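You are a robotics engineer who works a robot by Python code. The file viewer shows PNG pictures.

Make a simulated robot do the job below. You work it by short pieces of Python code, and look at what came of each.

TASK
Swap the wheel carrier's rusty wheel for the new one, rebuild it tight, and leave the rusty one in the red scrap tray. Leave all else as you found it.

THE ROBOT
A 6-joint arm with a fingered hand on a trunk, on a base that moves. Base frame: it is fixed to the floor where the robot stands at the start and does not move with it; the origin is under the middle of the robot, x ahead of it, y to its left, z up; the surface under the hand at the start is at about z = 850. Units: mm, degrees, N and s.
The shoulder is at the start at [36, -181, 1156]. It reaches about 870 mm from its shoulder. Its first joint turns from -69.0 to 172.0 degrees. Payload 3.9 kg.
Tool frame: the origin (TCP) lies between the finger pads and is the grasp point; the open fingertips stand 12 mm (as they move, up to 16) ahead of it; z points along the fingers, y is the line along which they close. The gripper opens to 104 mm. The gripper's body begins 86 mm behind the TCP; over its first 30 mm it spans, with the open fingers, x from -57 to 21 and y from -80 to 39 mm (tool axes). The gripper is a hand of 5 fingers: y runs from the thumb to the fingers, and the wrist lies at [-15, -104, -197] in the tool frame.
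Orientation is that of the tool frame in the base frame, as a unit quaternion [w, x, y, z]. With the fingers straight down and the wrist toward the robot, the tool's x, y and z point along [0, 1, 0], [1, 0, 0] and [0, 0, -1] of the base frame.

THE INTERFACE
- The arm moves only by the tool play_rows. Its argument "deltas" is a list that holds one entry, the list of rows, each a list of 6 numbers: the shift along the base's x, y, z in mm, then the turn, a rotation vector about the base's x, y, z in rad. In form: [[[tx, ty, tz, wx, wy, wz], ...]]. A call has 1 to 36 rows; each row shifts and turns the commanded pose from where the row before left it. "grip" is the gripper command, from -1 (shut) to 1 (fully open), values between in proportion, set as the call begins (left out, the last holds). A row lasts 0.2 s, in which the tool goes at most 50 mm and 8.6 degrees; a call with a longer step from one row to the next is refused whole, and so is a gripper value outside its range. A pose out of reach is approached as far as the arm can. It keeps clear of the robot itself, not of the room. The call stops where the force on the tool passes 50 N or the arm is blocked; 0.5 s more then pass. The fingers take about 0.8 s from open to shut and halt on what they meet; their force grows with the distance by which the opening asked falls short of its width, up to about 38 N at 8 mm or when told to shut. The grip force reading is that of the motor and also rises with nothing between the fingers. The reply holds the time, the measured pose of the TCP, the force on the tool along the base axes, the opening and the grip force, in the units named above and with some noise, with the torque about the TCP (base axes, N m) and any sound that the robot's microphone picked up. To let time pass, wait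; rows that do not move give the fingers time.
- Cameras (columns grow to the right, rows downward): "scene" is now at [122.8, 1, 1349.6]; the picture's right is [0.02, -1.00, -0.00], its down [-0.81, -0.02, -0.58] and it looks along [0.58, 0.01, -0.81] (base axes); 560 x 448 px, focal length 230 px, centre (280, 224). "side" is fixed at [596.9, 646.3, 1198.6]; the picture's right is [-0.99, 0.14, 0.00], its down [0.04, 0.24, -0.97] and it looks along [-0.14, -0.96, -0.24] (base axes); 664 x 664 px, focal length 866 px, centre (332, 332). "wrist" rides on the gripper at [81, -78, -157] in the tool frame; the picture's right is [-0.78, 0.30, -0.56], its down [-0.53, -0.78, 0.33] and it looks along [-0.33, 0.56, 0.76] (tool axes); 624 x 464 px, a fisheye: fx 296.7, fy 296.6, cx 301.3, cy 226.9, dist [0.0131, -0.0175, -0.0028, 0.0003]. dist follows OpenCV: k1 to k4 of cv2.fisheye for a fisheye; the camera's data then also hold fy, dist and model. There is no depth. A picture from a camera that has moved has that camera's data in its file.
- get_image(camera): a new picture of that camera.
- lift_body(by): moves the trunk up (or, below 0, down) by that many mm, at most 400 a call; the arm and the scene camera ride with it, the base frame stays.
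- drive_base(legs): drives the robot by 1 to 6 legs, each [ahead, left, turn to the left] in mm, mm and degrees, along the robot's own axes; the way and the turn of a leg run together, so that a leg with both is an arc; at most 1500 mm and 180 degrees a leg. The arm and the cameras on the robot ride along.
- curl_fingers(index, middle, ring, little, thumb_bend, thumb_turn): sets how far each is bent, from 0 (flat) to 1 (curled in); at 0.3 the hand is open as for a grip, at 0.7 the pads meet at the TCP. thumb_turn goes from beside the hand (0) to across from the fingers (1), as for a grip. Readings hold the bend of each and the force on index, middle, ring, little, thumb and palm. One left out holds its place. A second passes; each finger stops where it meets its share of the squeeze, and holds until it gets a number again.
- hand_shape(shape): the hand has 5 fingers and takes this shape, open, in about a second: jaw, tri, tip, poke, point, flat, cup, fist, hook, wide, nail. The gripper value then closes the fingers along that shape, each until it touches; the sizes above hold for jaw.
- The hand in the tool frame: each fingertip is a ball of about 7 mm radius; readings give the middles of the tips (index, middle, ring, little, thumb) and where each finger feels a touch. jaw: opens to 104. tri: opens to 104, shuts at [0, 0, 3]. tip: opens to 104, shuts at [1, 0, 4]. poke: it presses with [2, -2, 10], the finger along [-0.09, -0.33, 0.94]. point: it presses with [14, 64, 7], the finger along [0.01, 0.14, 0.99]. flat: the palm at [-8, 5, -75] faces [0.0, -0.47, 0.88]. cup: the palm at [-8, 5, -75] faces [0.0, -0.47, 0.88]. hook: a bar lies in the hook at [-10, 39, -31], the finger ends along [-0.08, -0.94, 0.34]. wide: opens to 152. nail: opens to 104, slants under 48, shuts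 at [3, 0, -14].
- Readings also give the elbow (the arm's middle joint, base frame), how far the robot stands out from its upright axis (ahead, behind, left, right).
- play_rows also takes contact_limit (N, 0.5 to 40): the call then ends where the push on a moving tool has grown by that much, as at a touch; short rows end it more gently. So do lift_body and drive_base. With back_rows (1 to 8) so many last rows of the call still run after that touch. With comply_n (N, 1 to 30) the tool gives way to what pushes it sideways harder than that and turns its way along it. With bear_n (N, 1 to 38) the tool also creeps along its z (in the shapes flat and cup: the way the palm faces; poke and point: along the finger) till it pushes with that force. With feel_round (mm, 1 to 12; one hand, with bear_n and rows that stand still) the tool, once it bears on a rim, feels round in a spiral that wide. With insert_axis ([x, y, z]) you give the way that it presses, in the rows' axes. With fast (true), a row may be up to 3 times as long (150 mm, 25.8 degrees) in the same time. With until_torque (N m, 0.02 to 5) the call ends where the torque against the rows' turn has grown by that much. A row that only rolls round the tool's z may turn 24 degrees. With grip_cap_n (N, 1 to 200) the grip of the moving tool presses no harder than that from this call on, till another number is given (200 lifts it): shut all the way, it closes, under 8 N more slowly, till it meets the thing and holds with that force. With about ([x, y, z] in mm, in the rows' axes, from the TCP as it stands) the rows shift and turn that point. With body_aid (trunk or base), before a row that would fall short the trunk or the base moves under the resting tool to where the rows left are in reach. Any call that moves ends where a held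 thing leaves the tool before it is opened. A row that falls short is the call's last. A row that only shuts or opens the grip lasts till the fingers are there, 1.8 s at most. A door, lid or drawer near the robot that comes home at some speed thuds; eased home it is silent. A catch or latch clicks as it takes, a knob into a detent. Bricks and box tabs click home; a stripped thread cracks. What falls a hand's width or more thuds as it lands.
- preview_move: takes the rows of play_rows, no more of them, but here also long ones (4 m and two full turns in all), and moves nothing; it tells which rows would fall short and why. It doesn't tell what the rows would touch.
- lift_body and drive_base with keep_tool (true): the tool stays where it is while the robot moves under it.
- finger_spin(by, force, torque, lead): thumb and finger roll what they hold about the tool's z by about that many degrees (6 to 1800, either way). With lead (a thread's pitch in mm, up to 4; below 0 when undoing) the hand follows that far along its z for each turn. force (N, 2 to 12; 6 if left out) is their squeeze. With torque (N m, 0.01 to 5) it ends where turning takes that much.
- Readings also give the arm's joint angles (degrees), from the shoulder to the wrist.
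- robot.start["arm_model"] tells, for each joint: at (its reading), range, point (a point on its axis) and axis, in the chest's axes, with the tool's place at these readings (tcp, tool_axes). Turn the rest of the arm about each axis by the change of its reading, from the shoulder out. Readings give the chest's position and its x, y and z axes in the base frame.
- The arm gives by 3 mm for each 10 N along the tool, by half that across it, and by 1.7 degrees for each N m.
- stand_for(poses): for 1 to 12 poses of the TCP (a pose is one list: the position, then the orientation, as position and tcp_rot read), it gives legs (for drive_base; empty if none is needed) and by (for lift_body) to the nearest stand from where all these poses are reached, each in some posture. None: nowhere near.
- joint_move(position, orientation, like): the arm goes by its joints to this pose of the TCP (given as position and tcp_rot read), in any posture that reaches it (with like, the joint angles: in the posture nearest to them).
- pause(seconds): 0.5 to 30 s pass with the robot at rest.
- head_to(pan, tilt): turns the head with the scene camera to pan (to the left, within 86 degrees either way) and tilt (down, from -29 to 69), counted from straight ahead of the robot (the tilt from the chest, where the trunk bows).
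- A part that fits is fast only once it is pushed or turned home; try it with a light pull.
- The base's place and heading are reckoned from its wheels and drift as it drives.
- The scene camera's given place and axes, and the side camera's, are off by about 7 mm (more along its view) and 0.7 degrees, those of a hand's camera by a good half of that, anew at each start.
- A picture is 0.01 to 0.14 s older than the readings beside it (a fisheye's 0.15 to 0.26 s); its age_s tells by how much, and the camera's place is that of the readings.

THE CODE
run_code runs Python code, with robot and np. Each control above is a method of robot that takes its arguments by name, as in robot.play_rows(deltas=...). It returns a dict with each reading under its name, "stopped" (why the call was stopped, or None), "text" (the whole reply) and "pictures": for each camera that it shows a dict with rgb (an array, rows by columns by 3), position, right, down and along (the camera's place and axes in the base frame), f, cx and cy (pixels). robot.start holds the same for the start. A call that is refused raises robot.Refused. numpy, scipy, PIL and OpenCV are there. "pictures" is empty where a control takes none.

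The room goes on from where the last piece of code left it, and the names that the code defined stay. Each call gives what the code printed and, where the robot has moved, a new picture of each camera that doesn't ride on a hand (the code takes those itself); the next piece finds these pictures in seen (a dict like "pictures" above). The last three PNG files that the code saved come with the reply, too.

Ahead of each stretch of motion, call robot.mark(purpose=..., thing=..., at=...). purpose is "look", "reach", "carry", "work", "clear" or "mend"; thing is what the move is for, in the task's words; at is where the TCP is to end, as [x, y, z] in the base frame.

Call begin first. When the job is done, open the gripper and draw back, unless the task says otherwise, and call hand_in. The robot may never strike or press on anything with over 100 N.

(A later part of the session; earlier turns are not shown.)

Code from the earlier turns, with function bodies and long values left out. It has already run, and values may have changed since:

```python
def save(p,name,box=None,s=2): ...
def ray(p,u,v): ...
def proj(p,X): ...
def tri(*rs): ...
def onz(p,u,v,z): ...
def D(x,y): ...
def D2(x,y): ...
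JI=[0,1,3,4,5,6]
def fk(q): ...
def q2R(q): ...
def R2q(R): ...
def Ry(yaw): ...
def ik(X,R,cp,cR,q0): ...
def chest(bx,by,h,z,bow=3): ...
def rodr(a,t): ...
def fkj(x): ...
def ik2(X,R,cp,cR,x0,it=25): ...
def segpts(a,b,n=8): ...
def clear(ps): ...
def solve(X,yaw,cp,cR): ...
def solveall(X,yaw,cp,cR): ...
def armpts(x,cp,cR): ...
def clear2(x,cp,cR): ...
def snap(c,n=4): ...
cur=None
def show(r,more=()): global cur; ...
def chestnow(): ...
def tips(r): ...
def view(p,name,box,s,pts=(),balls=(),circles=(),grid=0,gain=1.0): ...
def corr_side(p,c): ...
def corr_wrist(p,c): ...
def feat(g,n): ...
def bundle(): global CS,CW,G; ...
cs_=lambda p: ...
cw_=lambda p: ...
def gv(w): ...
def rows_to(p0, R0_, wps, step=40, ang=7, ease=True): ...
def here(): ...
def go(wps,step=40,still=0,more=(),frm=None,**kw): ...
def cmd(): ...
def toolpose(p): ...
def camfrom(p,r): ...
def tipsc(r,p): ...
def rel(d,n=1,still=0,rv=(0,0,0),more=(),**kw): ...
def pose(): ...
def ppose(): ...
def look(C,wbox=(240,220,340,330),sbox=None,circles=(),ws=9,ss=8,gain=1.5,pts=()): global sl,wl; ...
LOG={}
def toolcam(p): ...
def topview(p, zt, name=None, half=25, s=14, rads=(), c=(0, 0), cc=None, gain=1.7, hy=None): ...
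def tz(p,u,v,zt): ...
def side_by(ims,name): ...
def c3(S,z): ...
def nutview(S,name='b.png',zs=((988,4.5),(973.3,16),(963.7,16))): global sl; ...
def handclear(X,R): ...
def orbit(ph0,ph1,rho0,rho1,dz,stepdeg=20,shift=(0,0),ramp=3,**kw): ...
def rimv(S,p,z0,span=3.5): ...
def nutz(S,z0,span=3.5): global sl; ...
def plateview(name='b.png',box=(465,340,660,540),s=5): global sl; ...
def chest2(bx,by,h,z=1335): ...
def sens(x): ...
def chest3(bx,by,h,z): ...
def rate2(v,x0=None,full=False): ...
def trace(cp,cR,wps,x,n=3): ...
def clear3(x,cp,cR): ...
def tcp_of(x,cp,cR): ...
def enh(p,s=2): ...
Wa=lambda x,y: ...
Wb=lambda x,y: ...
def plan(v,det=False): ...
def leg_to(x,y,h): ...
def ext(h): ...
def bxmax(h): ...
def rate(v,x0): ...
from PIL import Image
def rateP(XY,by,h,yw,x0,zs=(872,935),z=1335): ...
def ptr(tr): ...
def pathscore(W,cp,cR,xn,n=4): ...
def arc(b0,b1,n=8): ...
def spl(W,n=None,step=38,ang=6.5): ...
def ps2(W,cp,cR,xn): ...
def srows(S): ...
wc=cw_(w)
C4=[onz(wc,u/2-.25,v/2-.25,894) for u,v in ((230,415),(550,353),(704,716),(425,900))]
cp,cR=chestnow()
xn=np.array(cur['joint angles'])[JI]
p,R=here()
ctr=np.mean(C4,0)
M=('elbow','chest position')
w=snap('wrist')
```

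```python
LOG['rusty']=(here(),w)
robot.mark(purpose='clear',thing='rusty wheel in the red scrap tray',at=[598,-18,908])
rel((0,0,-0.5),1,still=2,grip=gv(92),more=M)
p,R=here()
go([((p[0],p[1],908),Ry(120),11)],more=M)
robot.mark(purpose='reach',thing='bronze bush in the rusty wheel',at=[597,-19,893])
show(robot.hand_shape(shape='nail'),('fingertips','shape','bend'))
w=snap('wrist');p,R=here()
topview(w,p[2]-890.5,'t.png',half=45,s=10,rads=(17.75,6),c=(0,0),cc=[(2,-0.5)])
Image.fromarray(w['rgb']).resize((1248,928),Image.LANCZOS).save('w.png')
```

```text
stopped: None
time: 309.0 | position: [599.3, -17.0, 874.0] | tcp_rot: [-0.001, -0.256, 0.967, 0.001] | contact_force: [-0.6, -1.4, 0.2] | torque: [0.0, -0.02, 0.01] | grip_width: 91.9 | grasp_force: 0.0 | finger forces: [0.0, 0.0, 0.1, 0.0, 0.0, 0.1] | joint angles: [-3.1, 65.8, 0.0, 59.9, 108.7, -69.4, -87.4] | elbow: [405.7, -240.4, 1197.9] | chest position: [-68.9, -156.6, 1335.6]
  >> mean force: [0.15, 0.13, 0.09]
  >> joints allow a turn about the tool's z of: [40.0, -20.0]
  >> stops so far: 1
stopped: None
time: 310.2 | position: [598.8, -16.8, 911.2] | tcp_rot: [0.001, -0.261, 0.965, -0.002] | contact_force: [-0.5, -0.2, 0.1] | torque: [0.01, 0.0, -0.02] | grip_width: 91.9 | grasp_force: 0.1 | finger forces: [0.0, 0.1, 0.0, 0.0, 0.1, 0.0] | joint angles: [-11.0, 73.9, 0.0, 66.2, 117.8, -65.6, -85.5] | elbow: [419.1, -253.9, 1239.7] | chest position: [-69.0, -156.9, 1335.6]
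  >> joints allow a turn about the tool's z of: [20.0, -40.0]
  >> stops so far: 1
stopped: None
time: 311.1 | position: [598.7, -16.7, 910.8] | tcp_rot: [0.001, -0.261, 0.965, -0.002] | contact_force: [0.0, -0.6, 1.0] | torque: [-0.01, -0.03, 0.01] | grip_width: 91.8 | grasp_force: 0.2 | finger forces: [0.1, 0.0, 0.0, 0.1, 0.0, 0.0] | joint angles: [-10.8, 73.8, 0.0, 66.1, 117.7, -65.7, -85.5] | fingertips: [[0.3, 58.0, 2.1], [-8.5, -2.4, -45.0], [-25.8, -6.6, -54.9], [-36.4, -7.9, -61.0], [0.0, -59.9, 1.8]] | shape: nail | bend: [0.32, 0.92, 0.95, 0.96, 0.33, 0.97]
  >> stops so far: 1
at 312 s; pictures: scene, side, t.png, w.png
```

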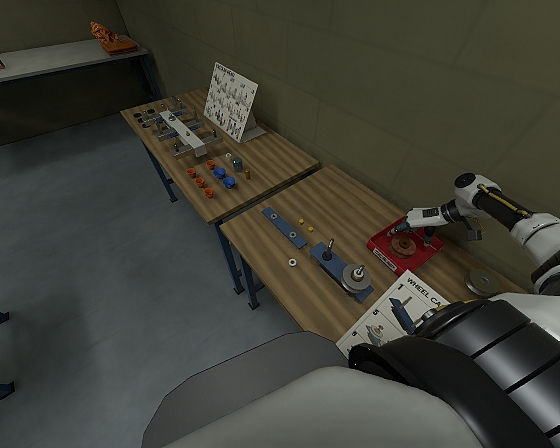

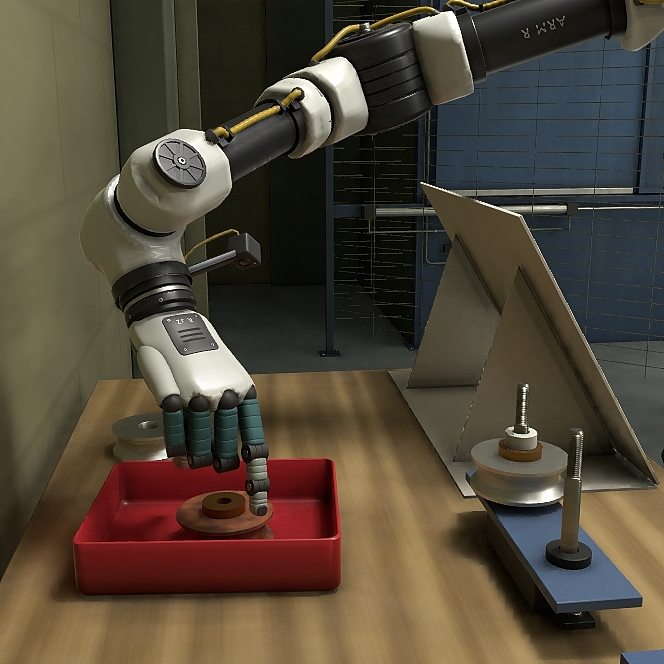

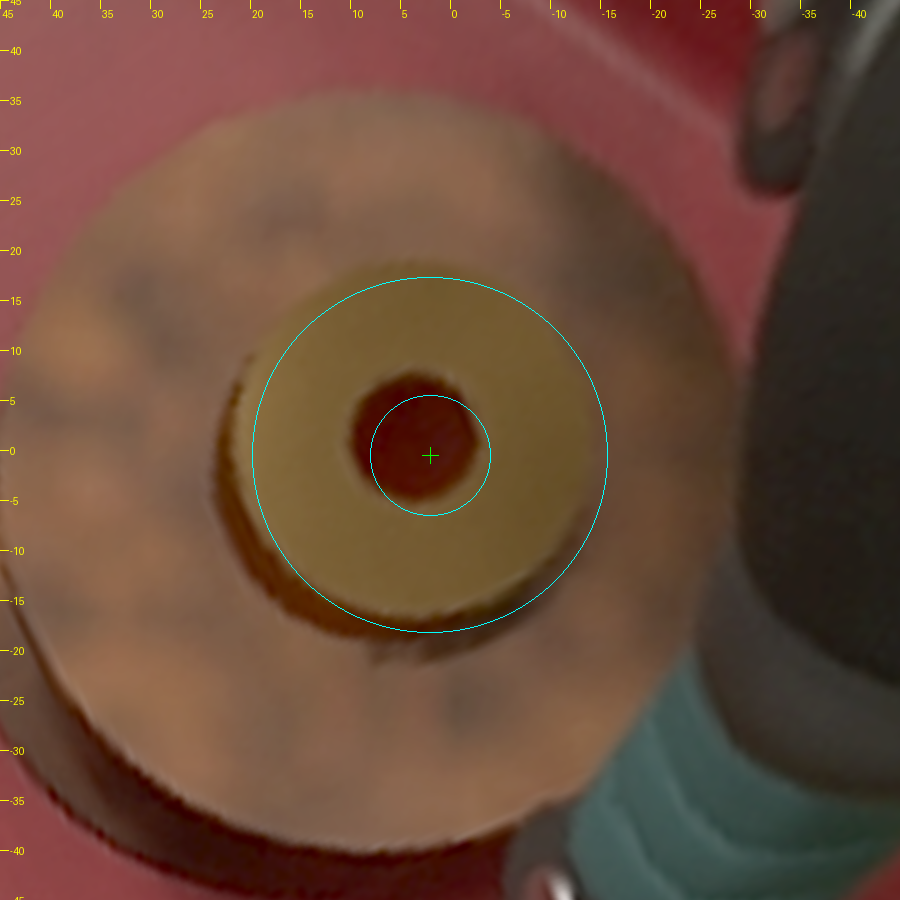

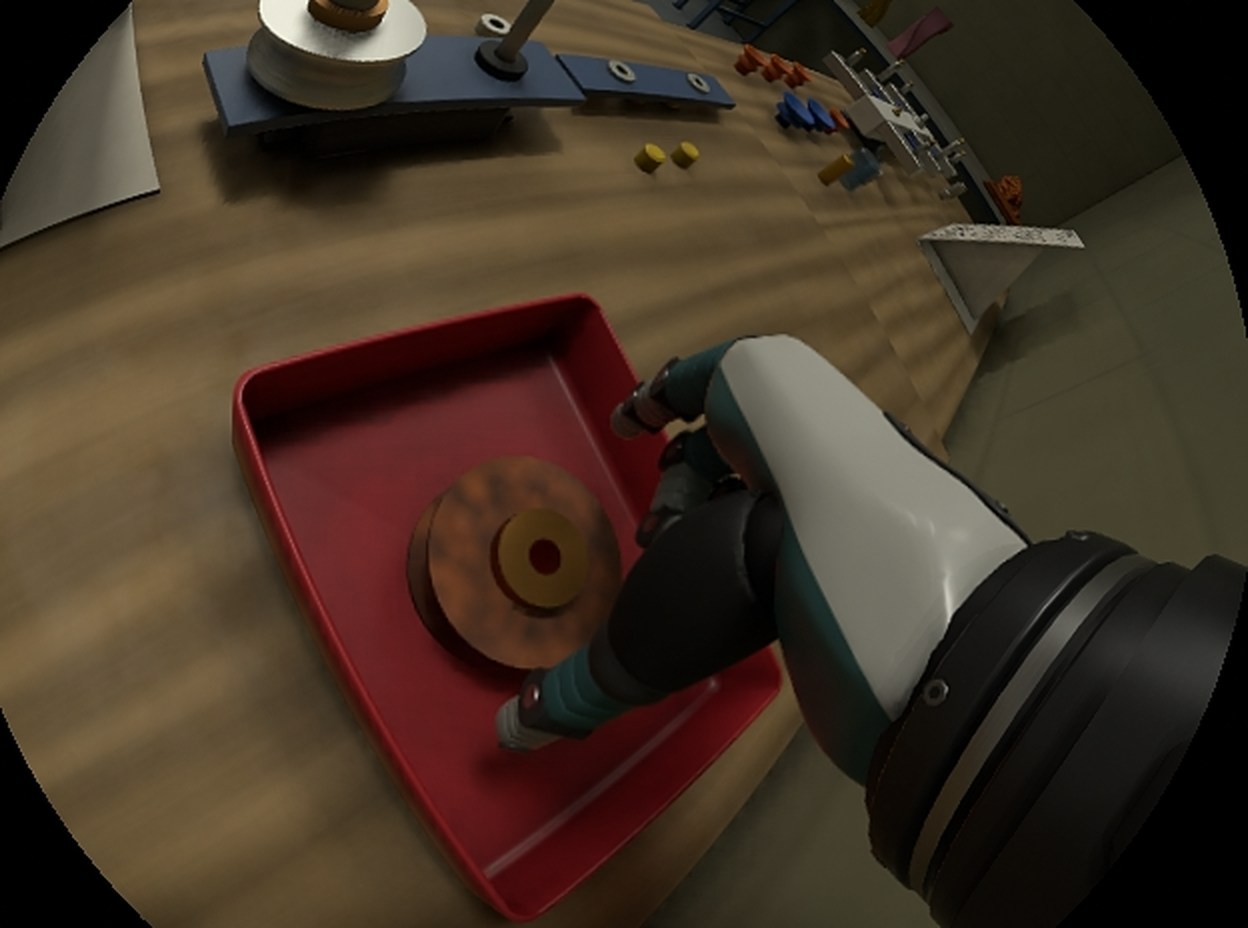

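```python
def tl(dx,dy,dz=0):
    R=here()[1];v=R[:,0]*dx+R[:,1]*dy;return np.array([v[0],v[1],dz])
F=('fingertips','bend')
rel(tl(2.8,1.6,-9),3,still=3,grip=gv(46),more=F+('elbow',))
w=snap('wrist');p,R=here()
ft=np.array(cur['fingertips']);print(ft[0],ft[4],(ft[0]+ft[4])/2)
topview(w,p[2]-890.5,'t.png',half=45,s=10,rads=(17.75,6),c=(0,0),cc=[tuple(((ft[0]+ft[4])/2)[:2])])
sd=snap('side');view(cs_(sd),'s.png',(150,430,330,560),6,gain=1.5)
```

```text
stopped: None
time: 315.8 | position: [595.5, -15.8, 899.9] | tcp_rot: [0.001, -0.261, 0.965, -0.002] | contact_force: [-0.3, 1.0, -0.1] | torque: [-0.02, 0.03, -0.01] | grip_width: 45.6 | grasp_force: 0.0 | finger forces: [0.1, 0.0, 0.0, 0.0, 0.0, 0.0] | joint angles: [-10.2, 72.2, 0.0, 66.2, 116.0, -65.5, -85.3] | fingertips: [[1.1, 30.0, -13.9], [-9.0, -5.0, -47.2], [-25.8, -6.6, -54.9], [-36.4, -7.9, -61.0], [1.6, -31.3, -15.2]] | bend: [0.62, 0.93, 0.95, 0.96, 0.39, 1.0] | elbow: [414.4, -254.9, 1230.6]
  >> mean force: [0.11, -0.08, -0.3]
  >> joints allow a turn about the tool's z of: [20.0, -40.0]
  >> stops so far: 1
[  1.1  30.  -13.9] [  1.6 -31.3 -15.2] [  1.4  -0.7 -14.6]
at 316 s; pictures: scene, side, t.png, s.png
```

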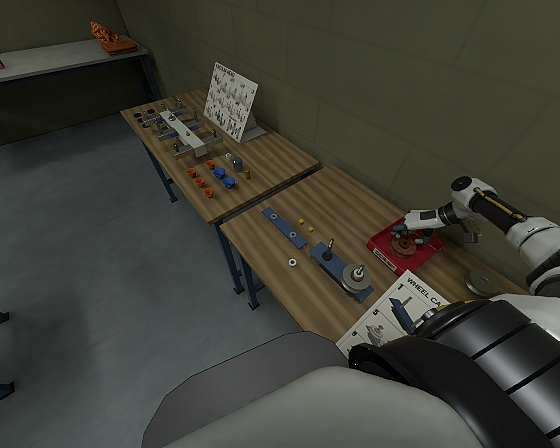

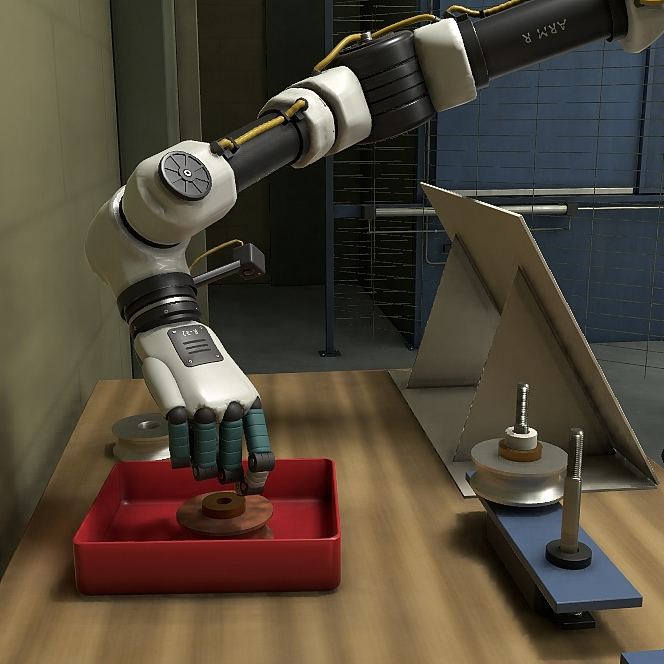

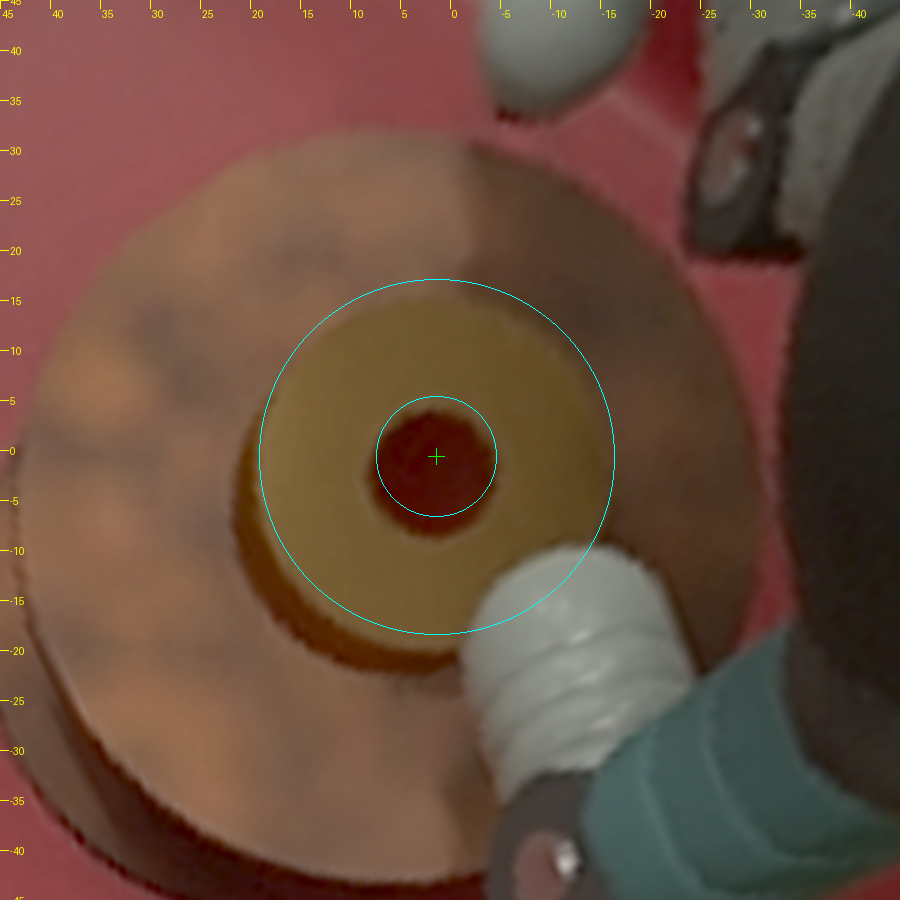

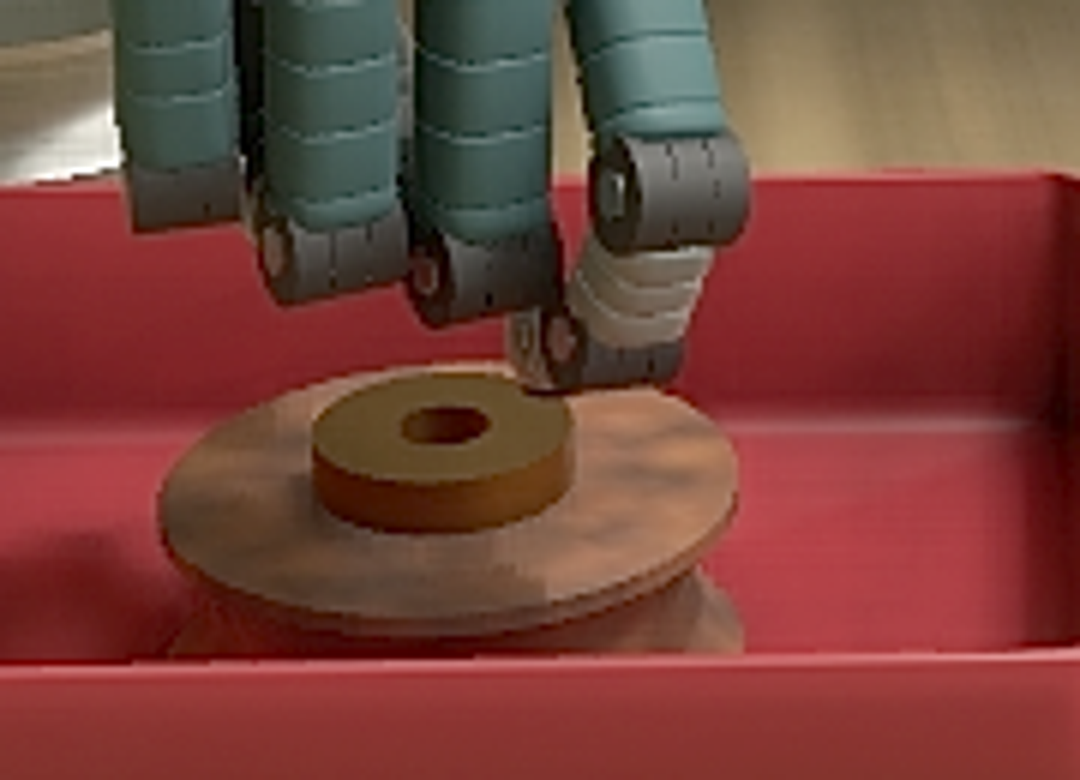

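```python
rel(tl(0.1,-1.2,-17),3,more=('elbow',))
rel((0,0,-12),8,contact_limit=2.5,more=F+('elbow',))
w=snap('wrist');p,R=here()
ft=np.array(cur['fingertips']);print(ft[0],ft[4],(ft[0]+ft[4])/2)
topview(w,p[2]-890.5,'t.png',half=45,s=10,rads=(17.75,6),c=(0,0),cc=[tuple(((ft[0]+ft[4])/2)[:2])])
sd=snap('side');view(cs_(sd),'s.png',(150,430,330,560),6,gain=1.5)
```

```text
stopped: None
time: 316.8 | position: [597.2, -19.0, 882.5] | tcp_rot: [0.001, -0.261, 0.965, -0.002] | contact_force: [0.9, -0.1, 0.1] | torque: [0.0, -0.04, 0.01] | grip_width: 45.6 | grasp_force: 0.1 | finger forces: [0.0, 0.0, 0.1, 0.0, 0.0, 0.0] | joint angles: [-6.9, 68.5, 0.0, 63.2, 111.8, -67.4, -86.7] | elbow: [407.2, -250.6, 1213.4]
  >> joints allow a turn about the tool's z of: [40.0, -30.0]
  >> stops so far: 1
stopped: stopped in row 7: the force on the tool changed by as much as was asked; the commanded pose now lies on the row's line, as far along as the tool got
time: 318.7 | position: [595.7, -17.9, 875.6] | tcp_rot: [0.001, -0.261, 0.965, -0.002] | contact_force: [0.7, 0.9, 0.9] | torque: [-0.02, -0.04, 0.01] | grip_width: 46.4 | grasp_force: 0.1 | finger forces: [0.3, 0.1, 0.1, 0.0, 0.7, 0.1] | joint angles: [-4.7, 66.6, 0.0, 61.4, 109.5, -68.6, -87.3] | fingertips: [[1.1, 30.0, -13.9], [-9.0, -5.0, -47.2], [-25.8, -6.6, -54.9], [-36.4, -7.9, -61.0], [1.6, -31.3, -15.2]] | bend: [0.61, 0.93, 0.95, 0.96, 0.39, 1.0] | elbow: [408.4, -243.3, 1203.8]
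  >> touch: [-, -, -, -, [-2.6, -24.9, -6.0]]
  >> joints allow a turn about the tool's z of: [40.0, -30.0]
  >> stops so far: 1
  >> stopped in row 7: the force on the tool changed by as much as was asked; the commanded pose now lies on the row's line, as far along as the tool got
[  1.1  30.  -13.9] [  1.6 -31.3 -15.2] [  1.4  -0.7 -14.6]
at 319 s; pictures: scene, side, t.png, s.png
```

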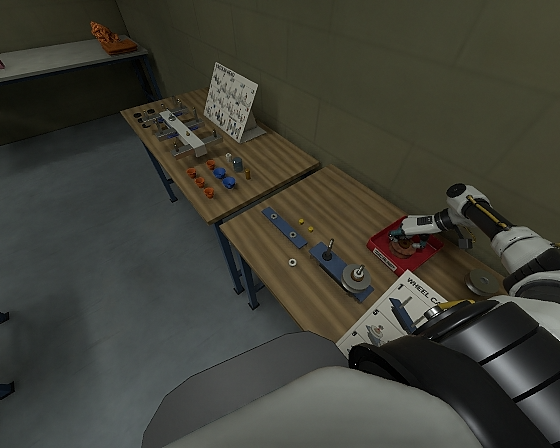

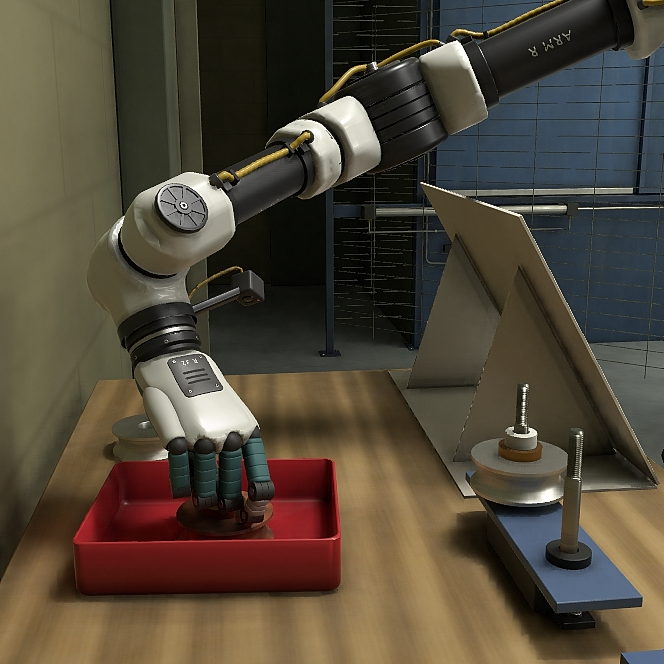

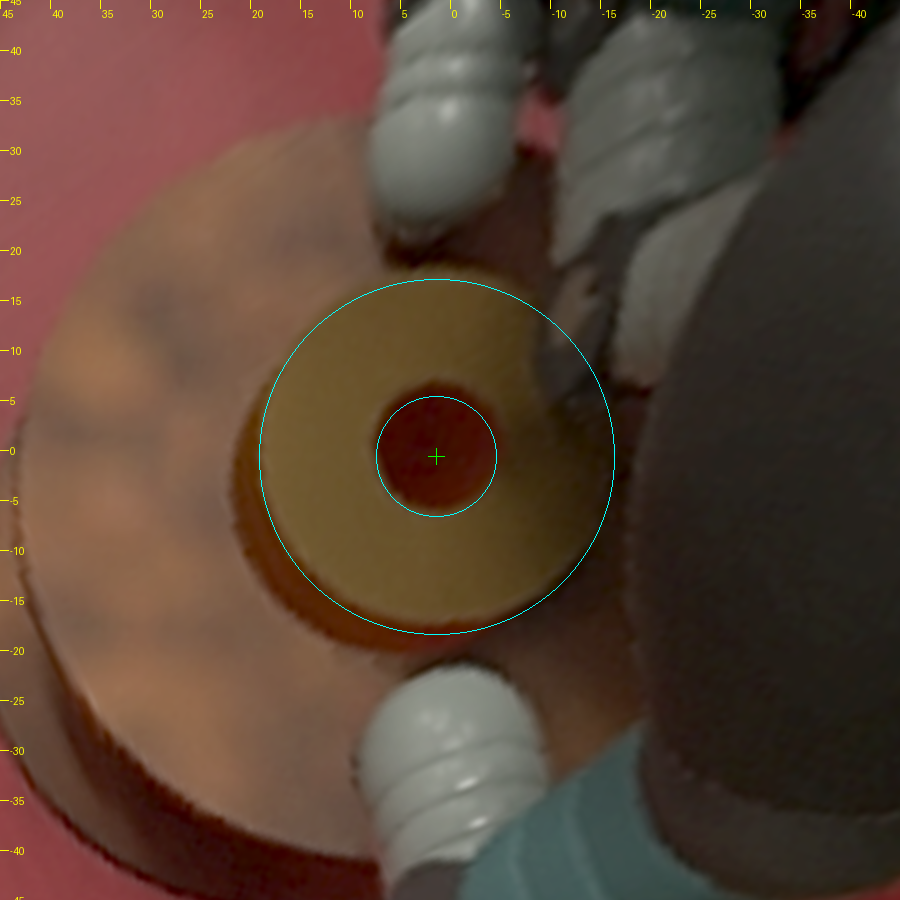

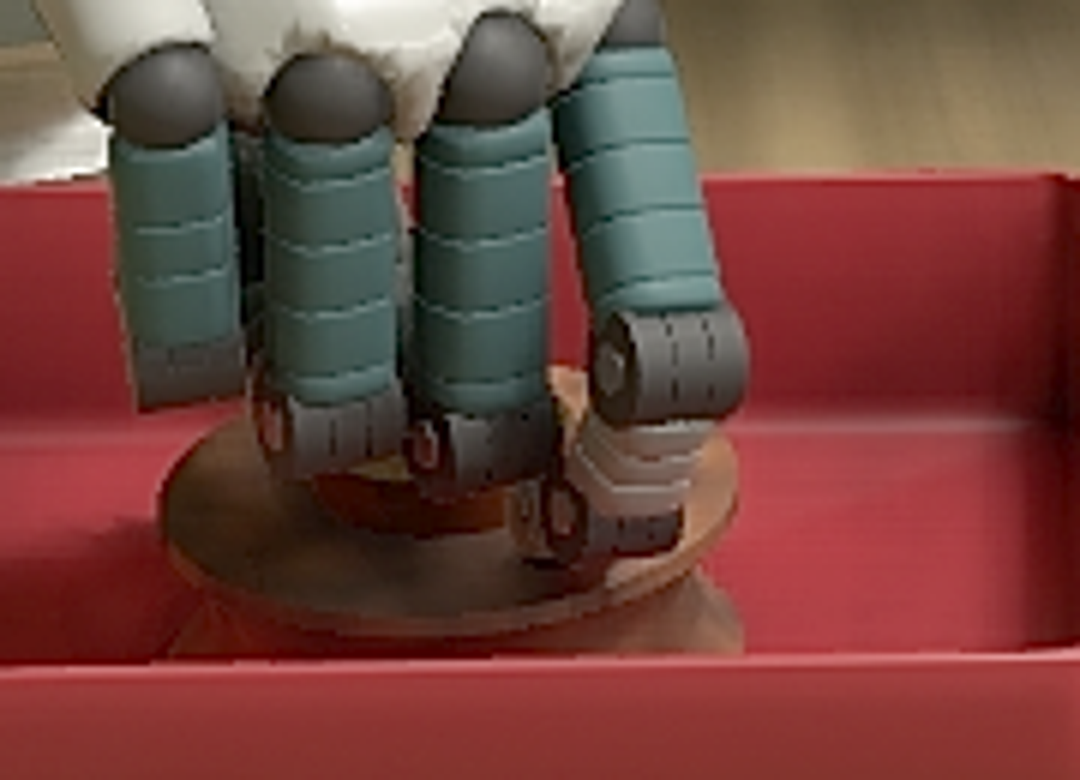

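```python
rel((0,0,0),1,still=5,grip=-1,grip_cap_n=6,bear_n=3,more=F+('elbow',))
w=snap('wrist');p,R=here()
ft=np.array(cur['fingertips']);print(ft[0],ft[4],(ft[0]+ft[4])/2)
topview(w,p[2]-890.5,'t.png',half=45,s=10,rads=(17.75,6),c=(0,0),cc=[tuple(((ft[0]+ft[4])/2)[:2])])
sd=snap('side');view(cs_(sd),'s.png',(150,430,330,560),6,gain=1.5)
```

```text
stopped: None
time: 321.1 | position: [597.5, -17.7, 875.2] | tcp_rot: [0.001, -0.26, 0.966, -0.001] | contact_force: [1.6, 1.2, 3.2] | torque: [0.02, 0.04, -0.03] | grip_width: 29.7 | grasp_force: 6.4 | finger forces: [8.7, 0.0, 0.0, 0.0, 6.3, 0.0] | joint angles: [-4.4, 66.4, 0.0, 61.1, 109.3, -68.8, -87.4] | fingertips: [[2.4, 21.2, -15.3], [-9.8, -2.5, -58.4], [-24.9, -5.0, -65.2], [-37.9, -5.9, -70.7], [2.3, -24.5, -14.7]] | bend: [0.71, 1.0, 1.0, 1.0, 0.5, 1.0] | elbow: [405.1, -245.4, 1201.4]
  >> mean force: [0.79, 1.08, 3.18]
  >> touch: [[1.8, 16.7, -11.1], -, -, -, [1.1, -17.8, -14.3]]
  >> joints allow a turn about the tool's z of: [50.0, -30.0]
  >> stops so far: 1
[  2.4  21.2 -15.3] [  2.3 -24.5 -14.7] [  2.3  -1.7 -15. ]
at 321 s; pictures: scene, side, t.png, s.png
```

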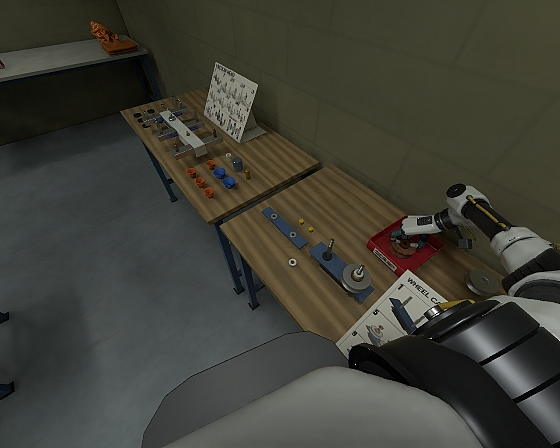

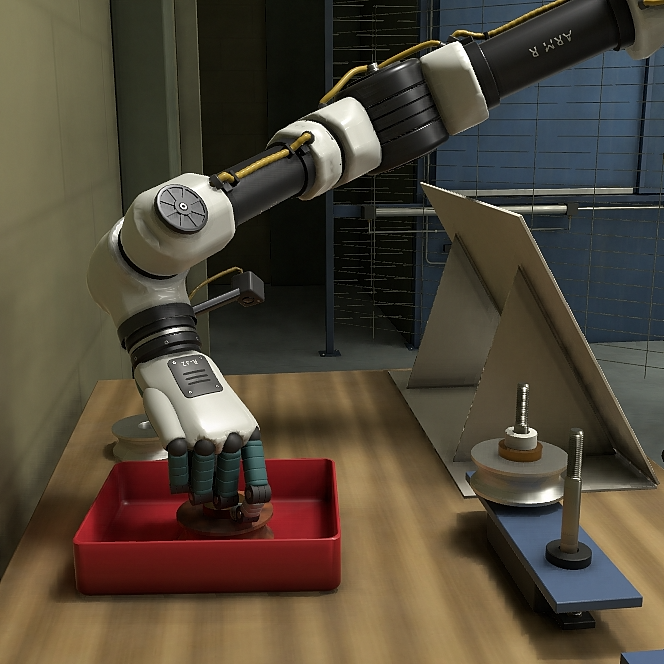

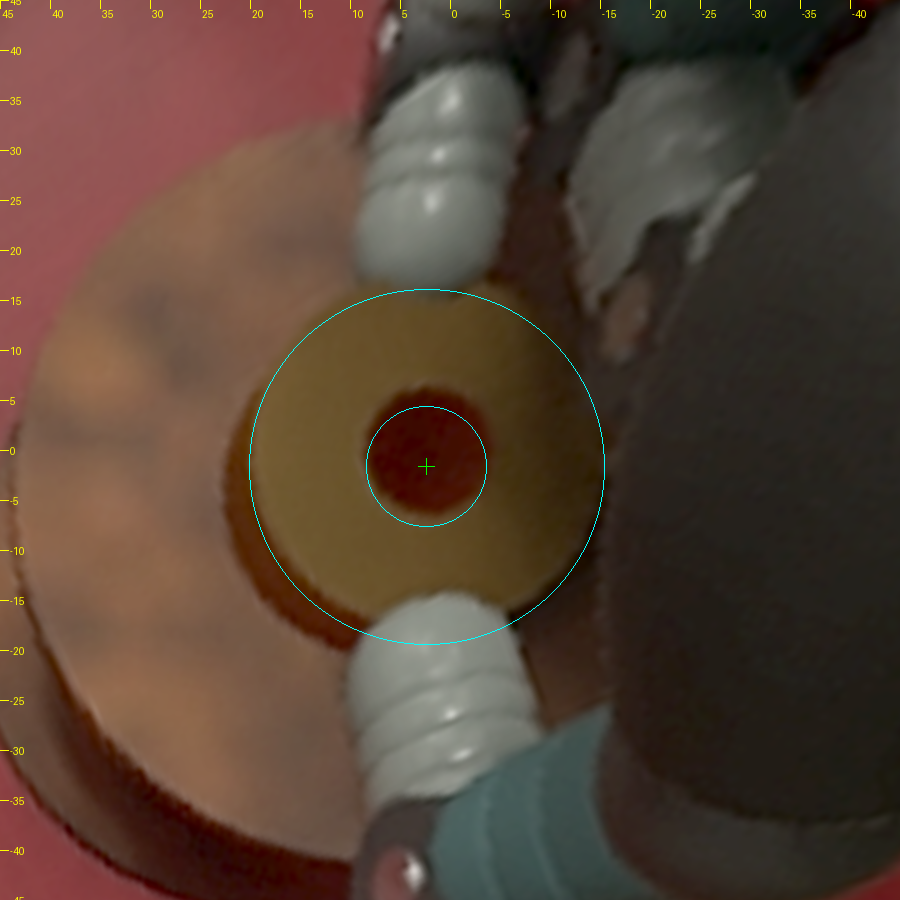

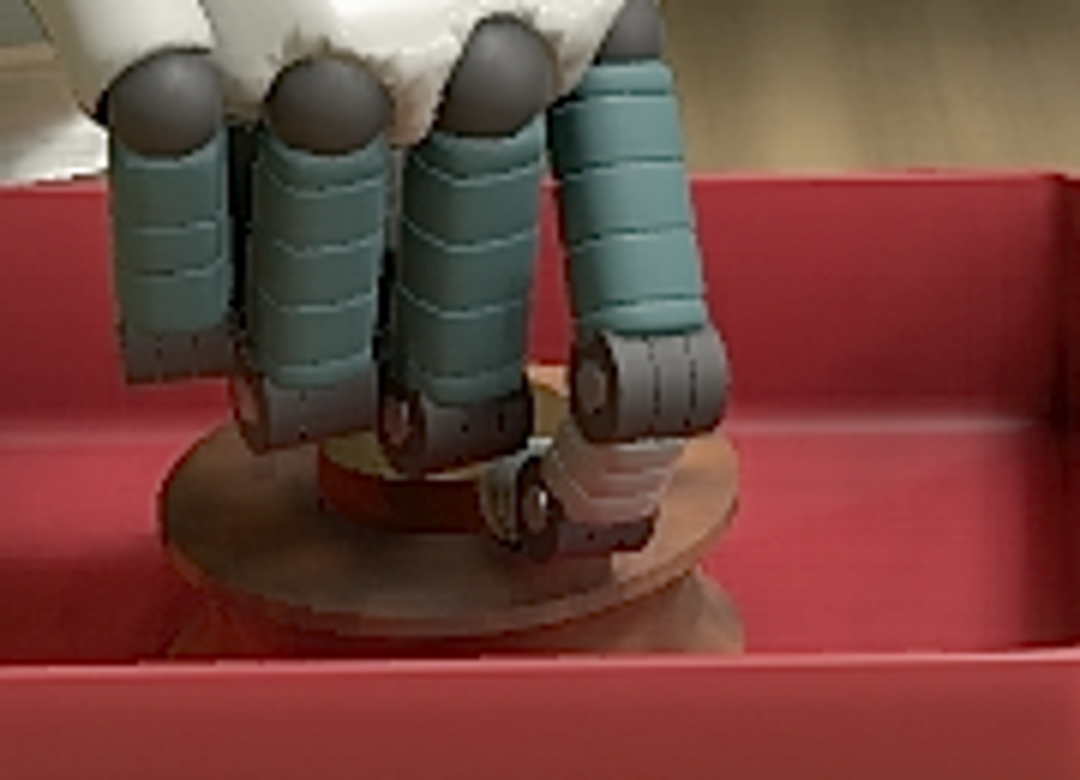

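```python
robot.mark(purpose='carry',thing='bronze bush to the new wheel',at=[668,-253,872])
rel((0,0,14),3,still=3,more=F+('elbow',))
w=snap('wrist');p,R=here()
ft=np.array(cur['fingertips']);print(ft[0],ft[4],(ft[0]+ft[4])/2)
topview(w,-15.3,'t.png',half=45,s=10,rads=(17.75,6),c=(0,0),cc=[tuple(((ft[0]+ft[4])/2)[:2])])
sd=snap('side');view(cs_(sd),'s.png',(150,430,330,560),6,gain=1.5)
```

```text
stopped: None
time: 322.4 | position: [596.4, -18.5, 888.1] | tcp_rot: [0.001, -0.261, 0.965, -0.002] | contact_force: [0.1, 0.4, -1.5] | torque: [-0.01, -0.02, 0.02] | grip_width: 29.3 | grasp_force: 5.9 | finger forces: [5.2, 0.0, 0.0, 0.0, 5.2, 0.1] | joint angles: [-7.7, 69.5, 0.0, 63.9, 112.9, -67.1, -86.3] | fingertips: [[2.4, 21.2, -15.3], [-8.5, -2.2, -59.7], [-24.9, -5.0, -65.2], [-37.9, -5.9, -70.7], [2.3, -24.5, -14.7]] | bend: [0.71, 1.0, 1.0, 1.0, 0.5, 1.0] | elbow: [411.7, -252.8, 1215.5]
  >> mean force: [-0.11, -0.14, -1.59]
  >> touch: [[2.4, 17.2, -13.1], -, -, -, [1.4, -17.9, -13.9]]
  >> joints allow a turn about the tool's z of: [30.0, -30.0]
  >> stops so far: 1
[  2.4  21.2 -15.3] [  2.3 -24.5 -14.7] [  2.3  -1.7 -15. ]
at 322 s; pictures: scene, side, t.png, s.png
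```

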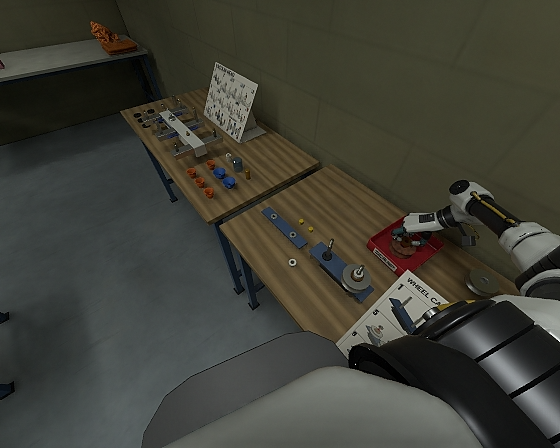

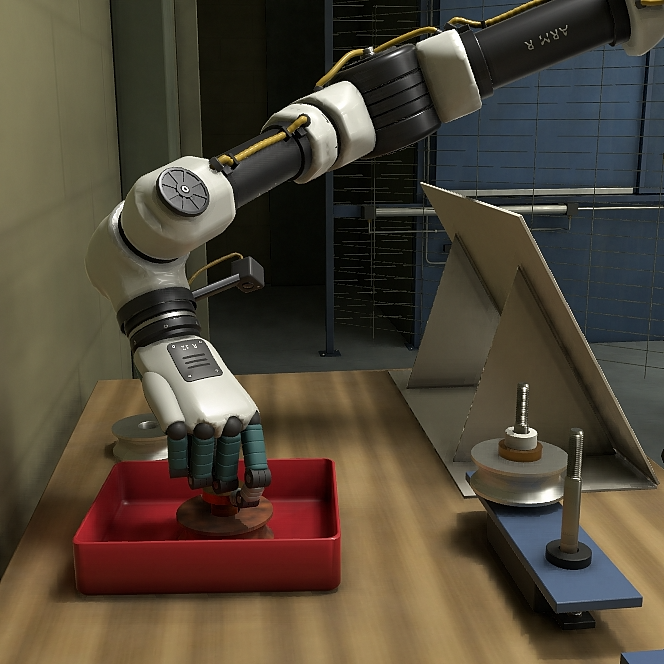

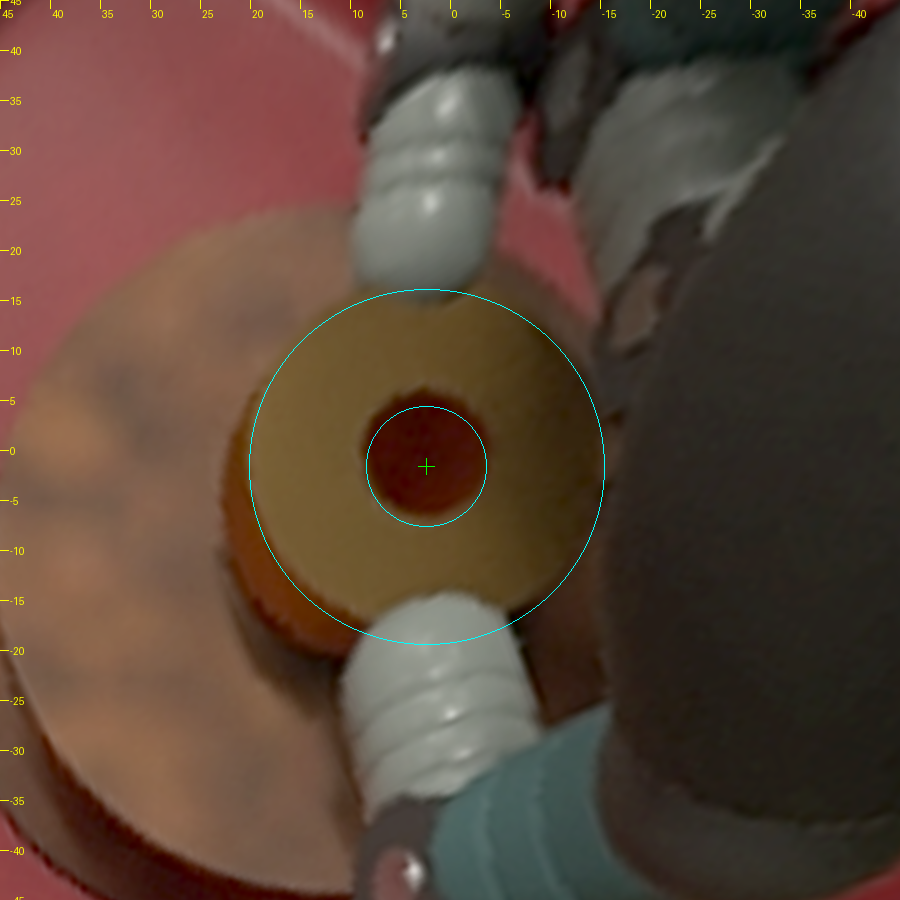

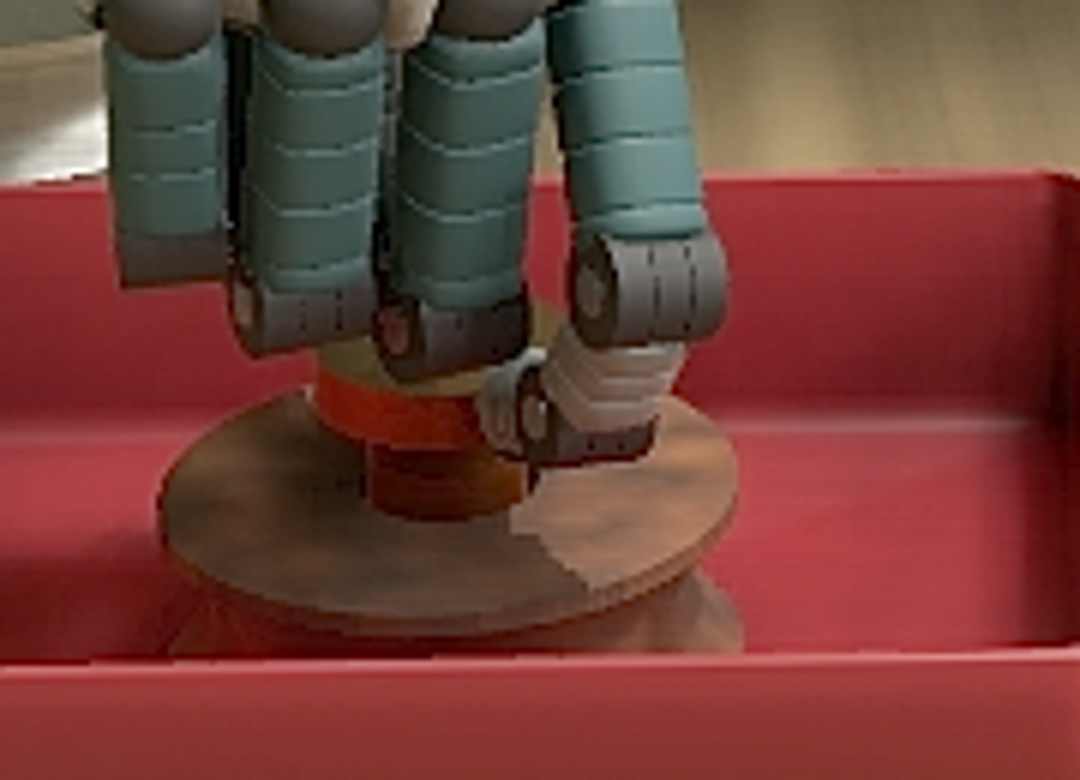

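```python
cp,cR=chestnow();xn=np.array(cur['joint angles'])[JI];p,R=here();b0=tuple(cur['robot x, y, heading']);print(b0,cp,chest3(*b0,1335)[0])
NWc=np.array([668.6,-251.5])
out=[]
for h in (66,69,72,75):
  for by in (-250,-280,-300,-320):
    bx=bxmax(h)-6
    for yw in range(70,111,5):
        c2,R2=chest3(bx,by,h,1335.5)
        tr=trace(c2,R2,[((*NWc,875),yw),((*NWc,936),yw)],np.array([0,64,50,105,-60,-75.]),2)
        if tr is None: continue
        c=min(t[3] for t in tr);s=max(t[4] for t in tr);j2=max(t[2][1] for t in tr);j4=min(t[2][2] for t in tr)
        out.append((min(c/42,1.0/s,(88-j2)/6),h,round(bx),by,yw,round(c),round(float(s),2),np.round(tr[0][2]),np.round(tr[-1][2]),round(np.hypot(bx-195,by+485))))
for o in sorted(out,key=lambda o:-o[0])[:14]: print(round(o[0],2),*o[1:])
```

```text
(-64.7, -126.4, 72.6) [ -68.7 -156.7 1335.6] [ -68.2 -154.3 1335. ]
1.06 69 -69 -320 85 44 0.94 [  2.  64.  52. 102. -55. -65.] [-13.  77.  64. 118. -49. -60.] 311
1.04 69 -69 -300 90 47 0.96 [  4.  64.  46. 104. -61. -75.] [-12.  77.  59. 122. -54. -69.] 322
0.97 69 -69 -320 90 41 0.84 [  8.  62.  46. 100. -62. -73.] [ -6.  74.  60. 114. -56. -65.] 311
0.94 66 -73 -280 80 40 1.01 [  0.  64.  54. 103. -53. -63.] [-16.  79.  65. 120. -46. -58.] 338
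0.91 66 -73 -250 85 46 1.1 [  2.  65.  46. 107. -60. -74.] [-16.  79.  58. 127. -52. -71.] 357
0.91 72 -65 -320 95 55 1.1 [  3.  65.  45. 108. -63. -79.] [-16.  79.  57. 128. -55. -76.] 308
0.89 66 -73 -280 90 37 1.06 [ 14.  60.  41.  97. -67. -78.] [ -1.  72.  57. 110. -61. -69.] 338
0.88 66 -73 -280 85 37 0.83 [  6.  63.  48. 100. -60. -70.] [ -9.  75.  61. 115. -54. -63.] 338
0.85 69 -69 -280 90 53 1.17 [  1.  66.  46. 109. -61. -78.] [-18.  80.  57. 130. -53. -75.] 334
0.84 66 -73 -250 90 44 1.18 [ 11.  63.  39. 102. -67. -82.] [ -8.  76.  55. 120. -60. -74.] 357
0.84 69 -69 -300 95 45 1.18 [ 13.  62.  39.  99. -68. -82.] [ -5.  74.  55. 116. -62. -74.] 322
0.83 69 -69 -320 95 41 1.21 [ 17.  60.  38.  95. -69. -81.] [  1.  71.  55. 109. -64. -70.] 311
0.83 66 -73 -300 75 35 0.95 [ -1.  64.  59.  97. -49. -52.] [-16.  78.  69. 112. -41. -47.] 326
0.81 69 -69 -300 85 52 1.24 [ -2.  66.  52. 108. -54. -68.] [-20.  81.  62. 129. -47. -66.] 322
at 322 s; pictures: none, as the robot has not moved
```

```python
NS=(-69,-300,69)
c2,R2=chest3(*NS,1335.5)
xq=ik2([*NWc,932],Ry(90),c2,R2,np.array([-12,77,59,122,-54,-69.]))[0]
Xp,yp=tcp_of(xq,*chest3(*b0,1335.5));print(Xp,yp)
W=[(p,120),((p[0],p[1],914),120),((p[0]+15,p[1]-3,930),114),((Xp[0],Xp[1],932),yp)]
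tr=trace(cp,cR,W,xn,2);ptr(tr)
print('drive',[round(clear3(xq,*chest3(*b,1335))) for b in arc(b0,NS)],[np.round(tcp_of(xq,*chest3(*b,1335))[0]) for b in arc(b0,NS,4)])
if tr is not None and max(t[2][1] for t in tr)<85:
    go([((p[0],p[1],914),Ry(120),8),((p[0]+15,p[1]-3,930),Ry(114),10),((Xp[0],Xp[1],932),Ry(yp),15)],still=2,more=F+('elbow',))
    w=snap('wrist')
    topview(w,-15.3,'t.png',half=45,s=10,rads=(17.75,6),c=(0,0),cc=[(2.4,0)])
    sd=snap('side');view(cs_(sd),'s.png',(60,380,260,530),6,gain=1.5)
```

```text
[668.3 -31.7 932. ] 93.58749639984923
   [596. -18. 888.] 120 [ -6.  69.  63. 112. -68. -86.] c 64 s 0.61 m 47 [ 413. -252. 1211.]
   [596. -18. 901.] 120 [ -9.  71.  65. 115. -67. -86.] c 78 s 0.64 m 48 [ 417. -257. 1225.]
   [596. -18. 914.] 120 [-12.  75.  67. 119. -65. -85.] c 92 s 0.71 m 45 [ 422. -260. 1242.]
   [604. -20. 922.] 117 [-14.  77.  67. 122. -63. -84.] c 103 s 0.8 m 42 [ 425. -262. 1254.]
   [611. -22. 930.] 114 [-16.  79.  67. 126. -60. -83.] c 113 s 0.93 m 38 [ 428. -262. 1266.]
   [640. -27. 931.] 104 [-14.  78.  62. 124. -57. -76.] c 109 s 0.94 m 40 [ 427. -261. 1261.]
   [668. -32. 932.] 94 [-11.  76.  59. 120. -55. -69.] c 102 s 0.91 m 44 [ 426. -258. 1252.]
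drive [104, 103, 103, 102, 102, 102, 101, 100, 100] [array([668., -32., 932.]), array([670., -87., 932.]), array([ 670., -142.,  932.]), array([ 670., -196.,  932.]), array([ 669., -251.,  932.])]
stopped: None
time: 325.7 | position: [667.9, -31.5, 932.8] | tcp_rot: [0.001, -0.033, 0.999, -0.001] | contact_force: [-1.2, 0.5, -1.3] | torque: [0.03, -0.03, -0.01] | grip_width: 28.9 | grasp_force: 6.4 | finger forces: [5.7, 0.0, 0.0, 0.1, 5.7, 0.0] | joint angles: [-12.8, 77.8, 0.0, 59.5, 121.8, -53.9, -69.4] | fingertips: [[2.4, 21.2, -15.3], [-8.5, -2.2, -59.7], [-24.9, -5.0, -65.2], [-37.9, -5.9, -70.7], [2.3, -24.5, -14.7]] | bend: [0.71, 1.0, 1.0, 1.0, 0.5, 1.0] | elbow: [423.5, -250.7, 1259.2]
  >> mean force: [-0.23, -0.25, -1.21]
  >> touch: [[0.6, 16.9, -12.5], -, -, -, [2.1, -17.8, -13.7]]
  >> joints allow a turn about the tool's z of: [10.0, -20.0]
  >> stops so far: 1
at 326 s; pictures: scene, side, t.png, s.png
```

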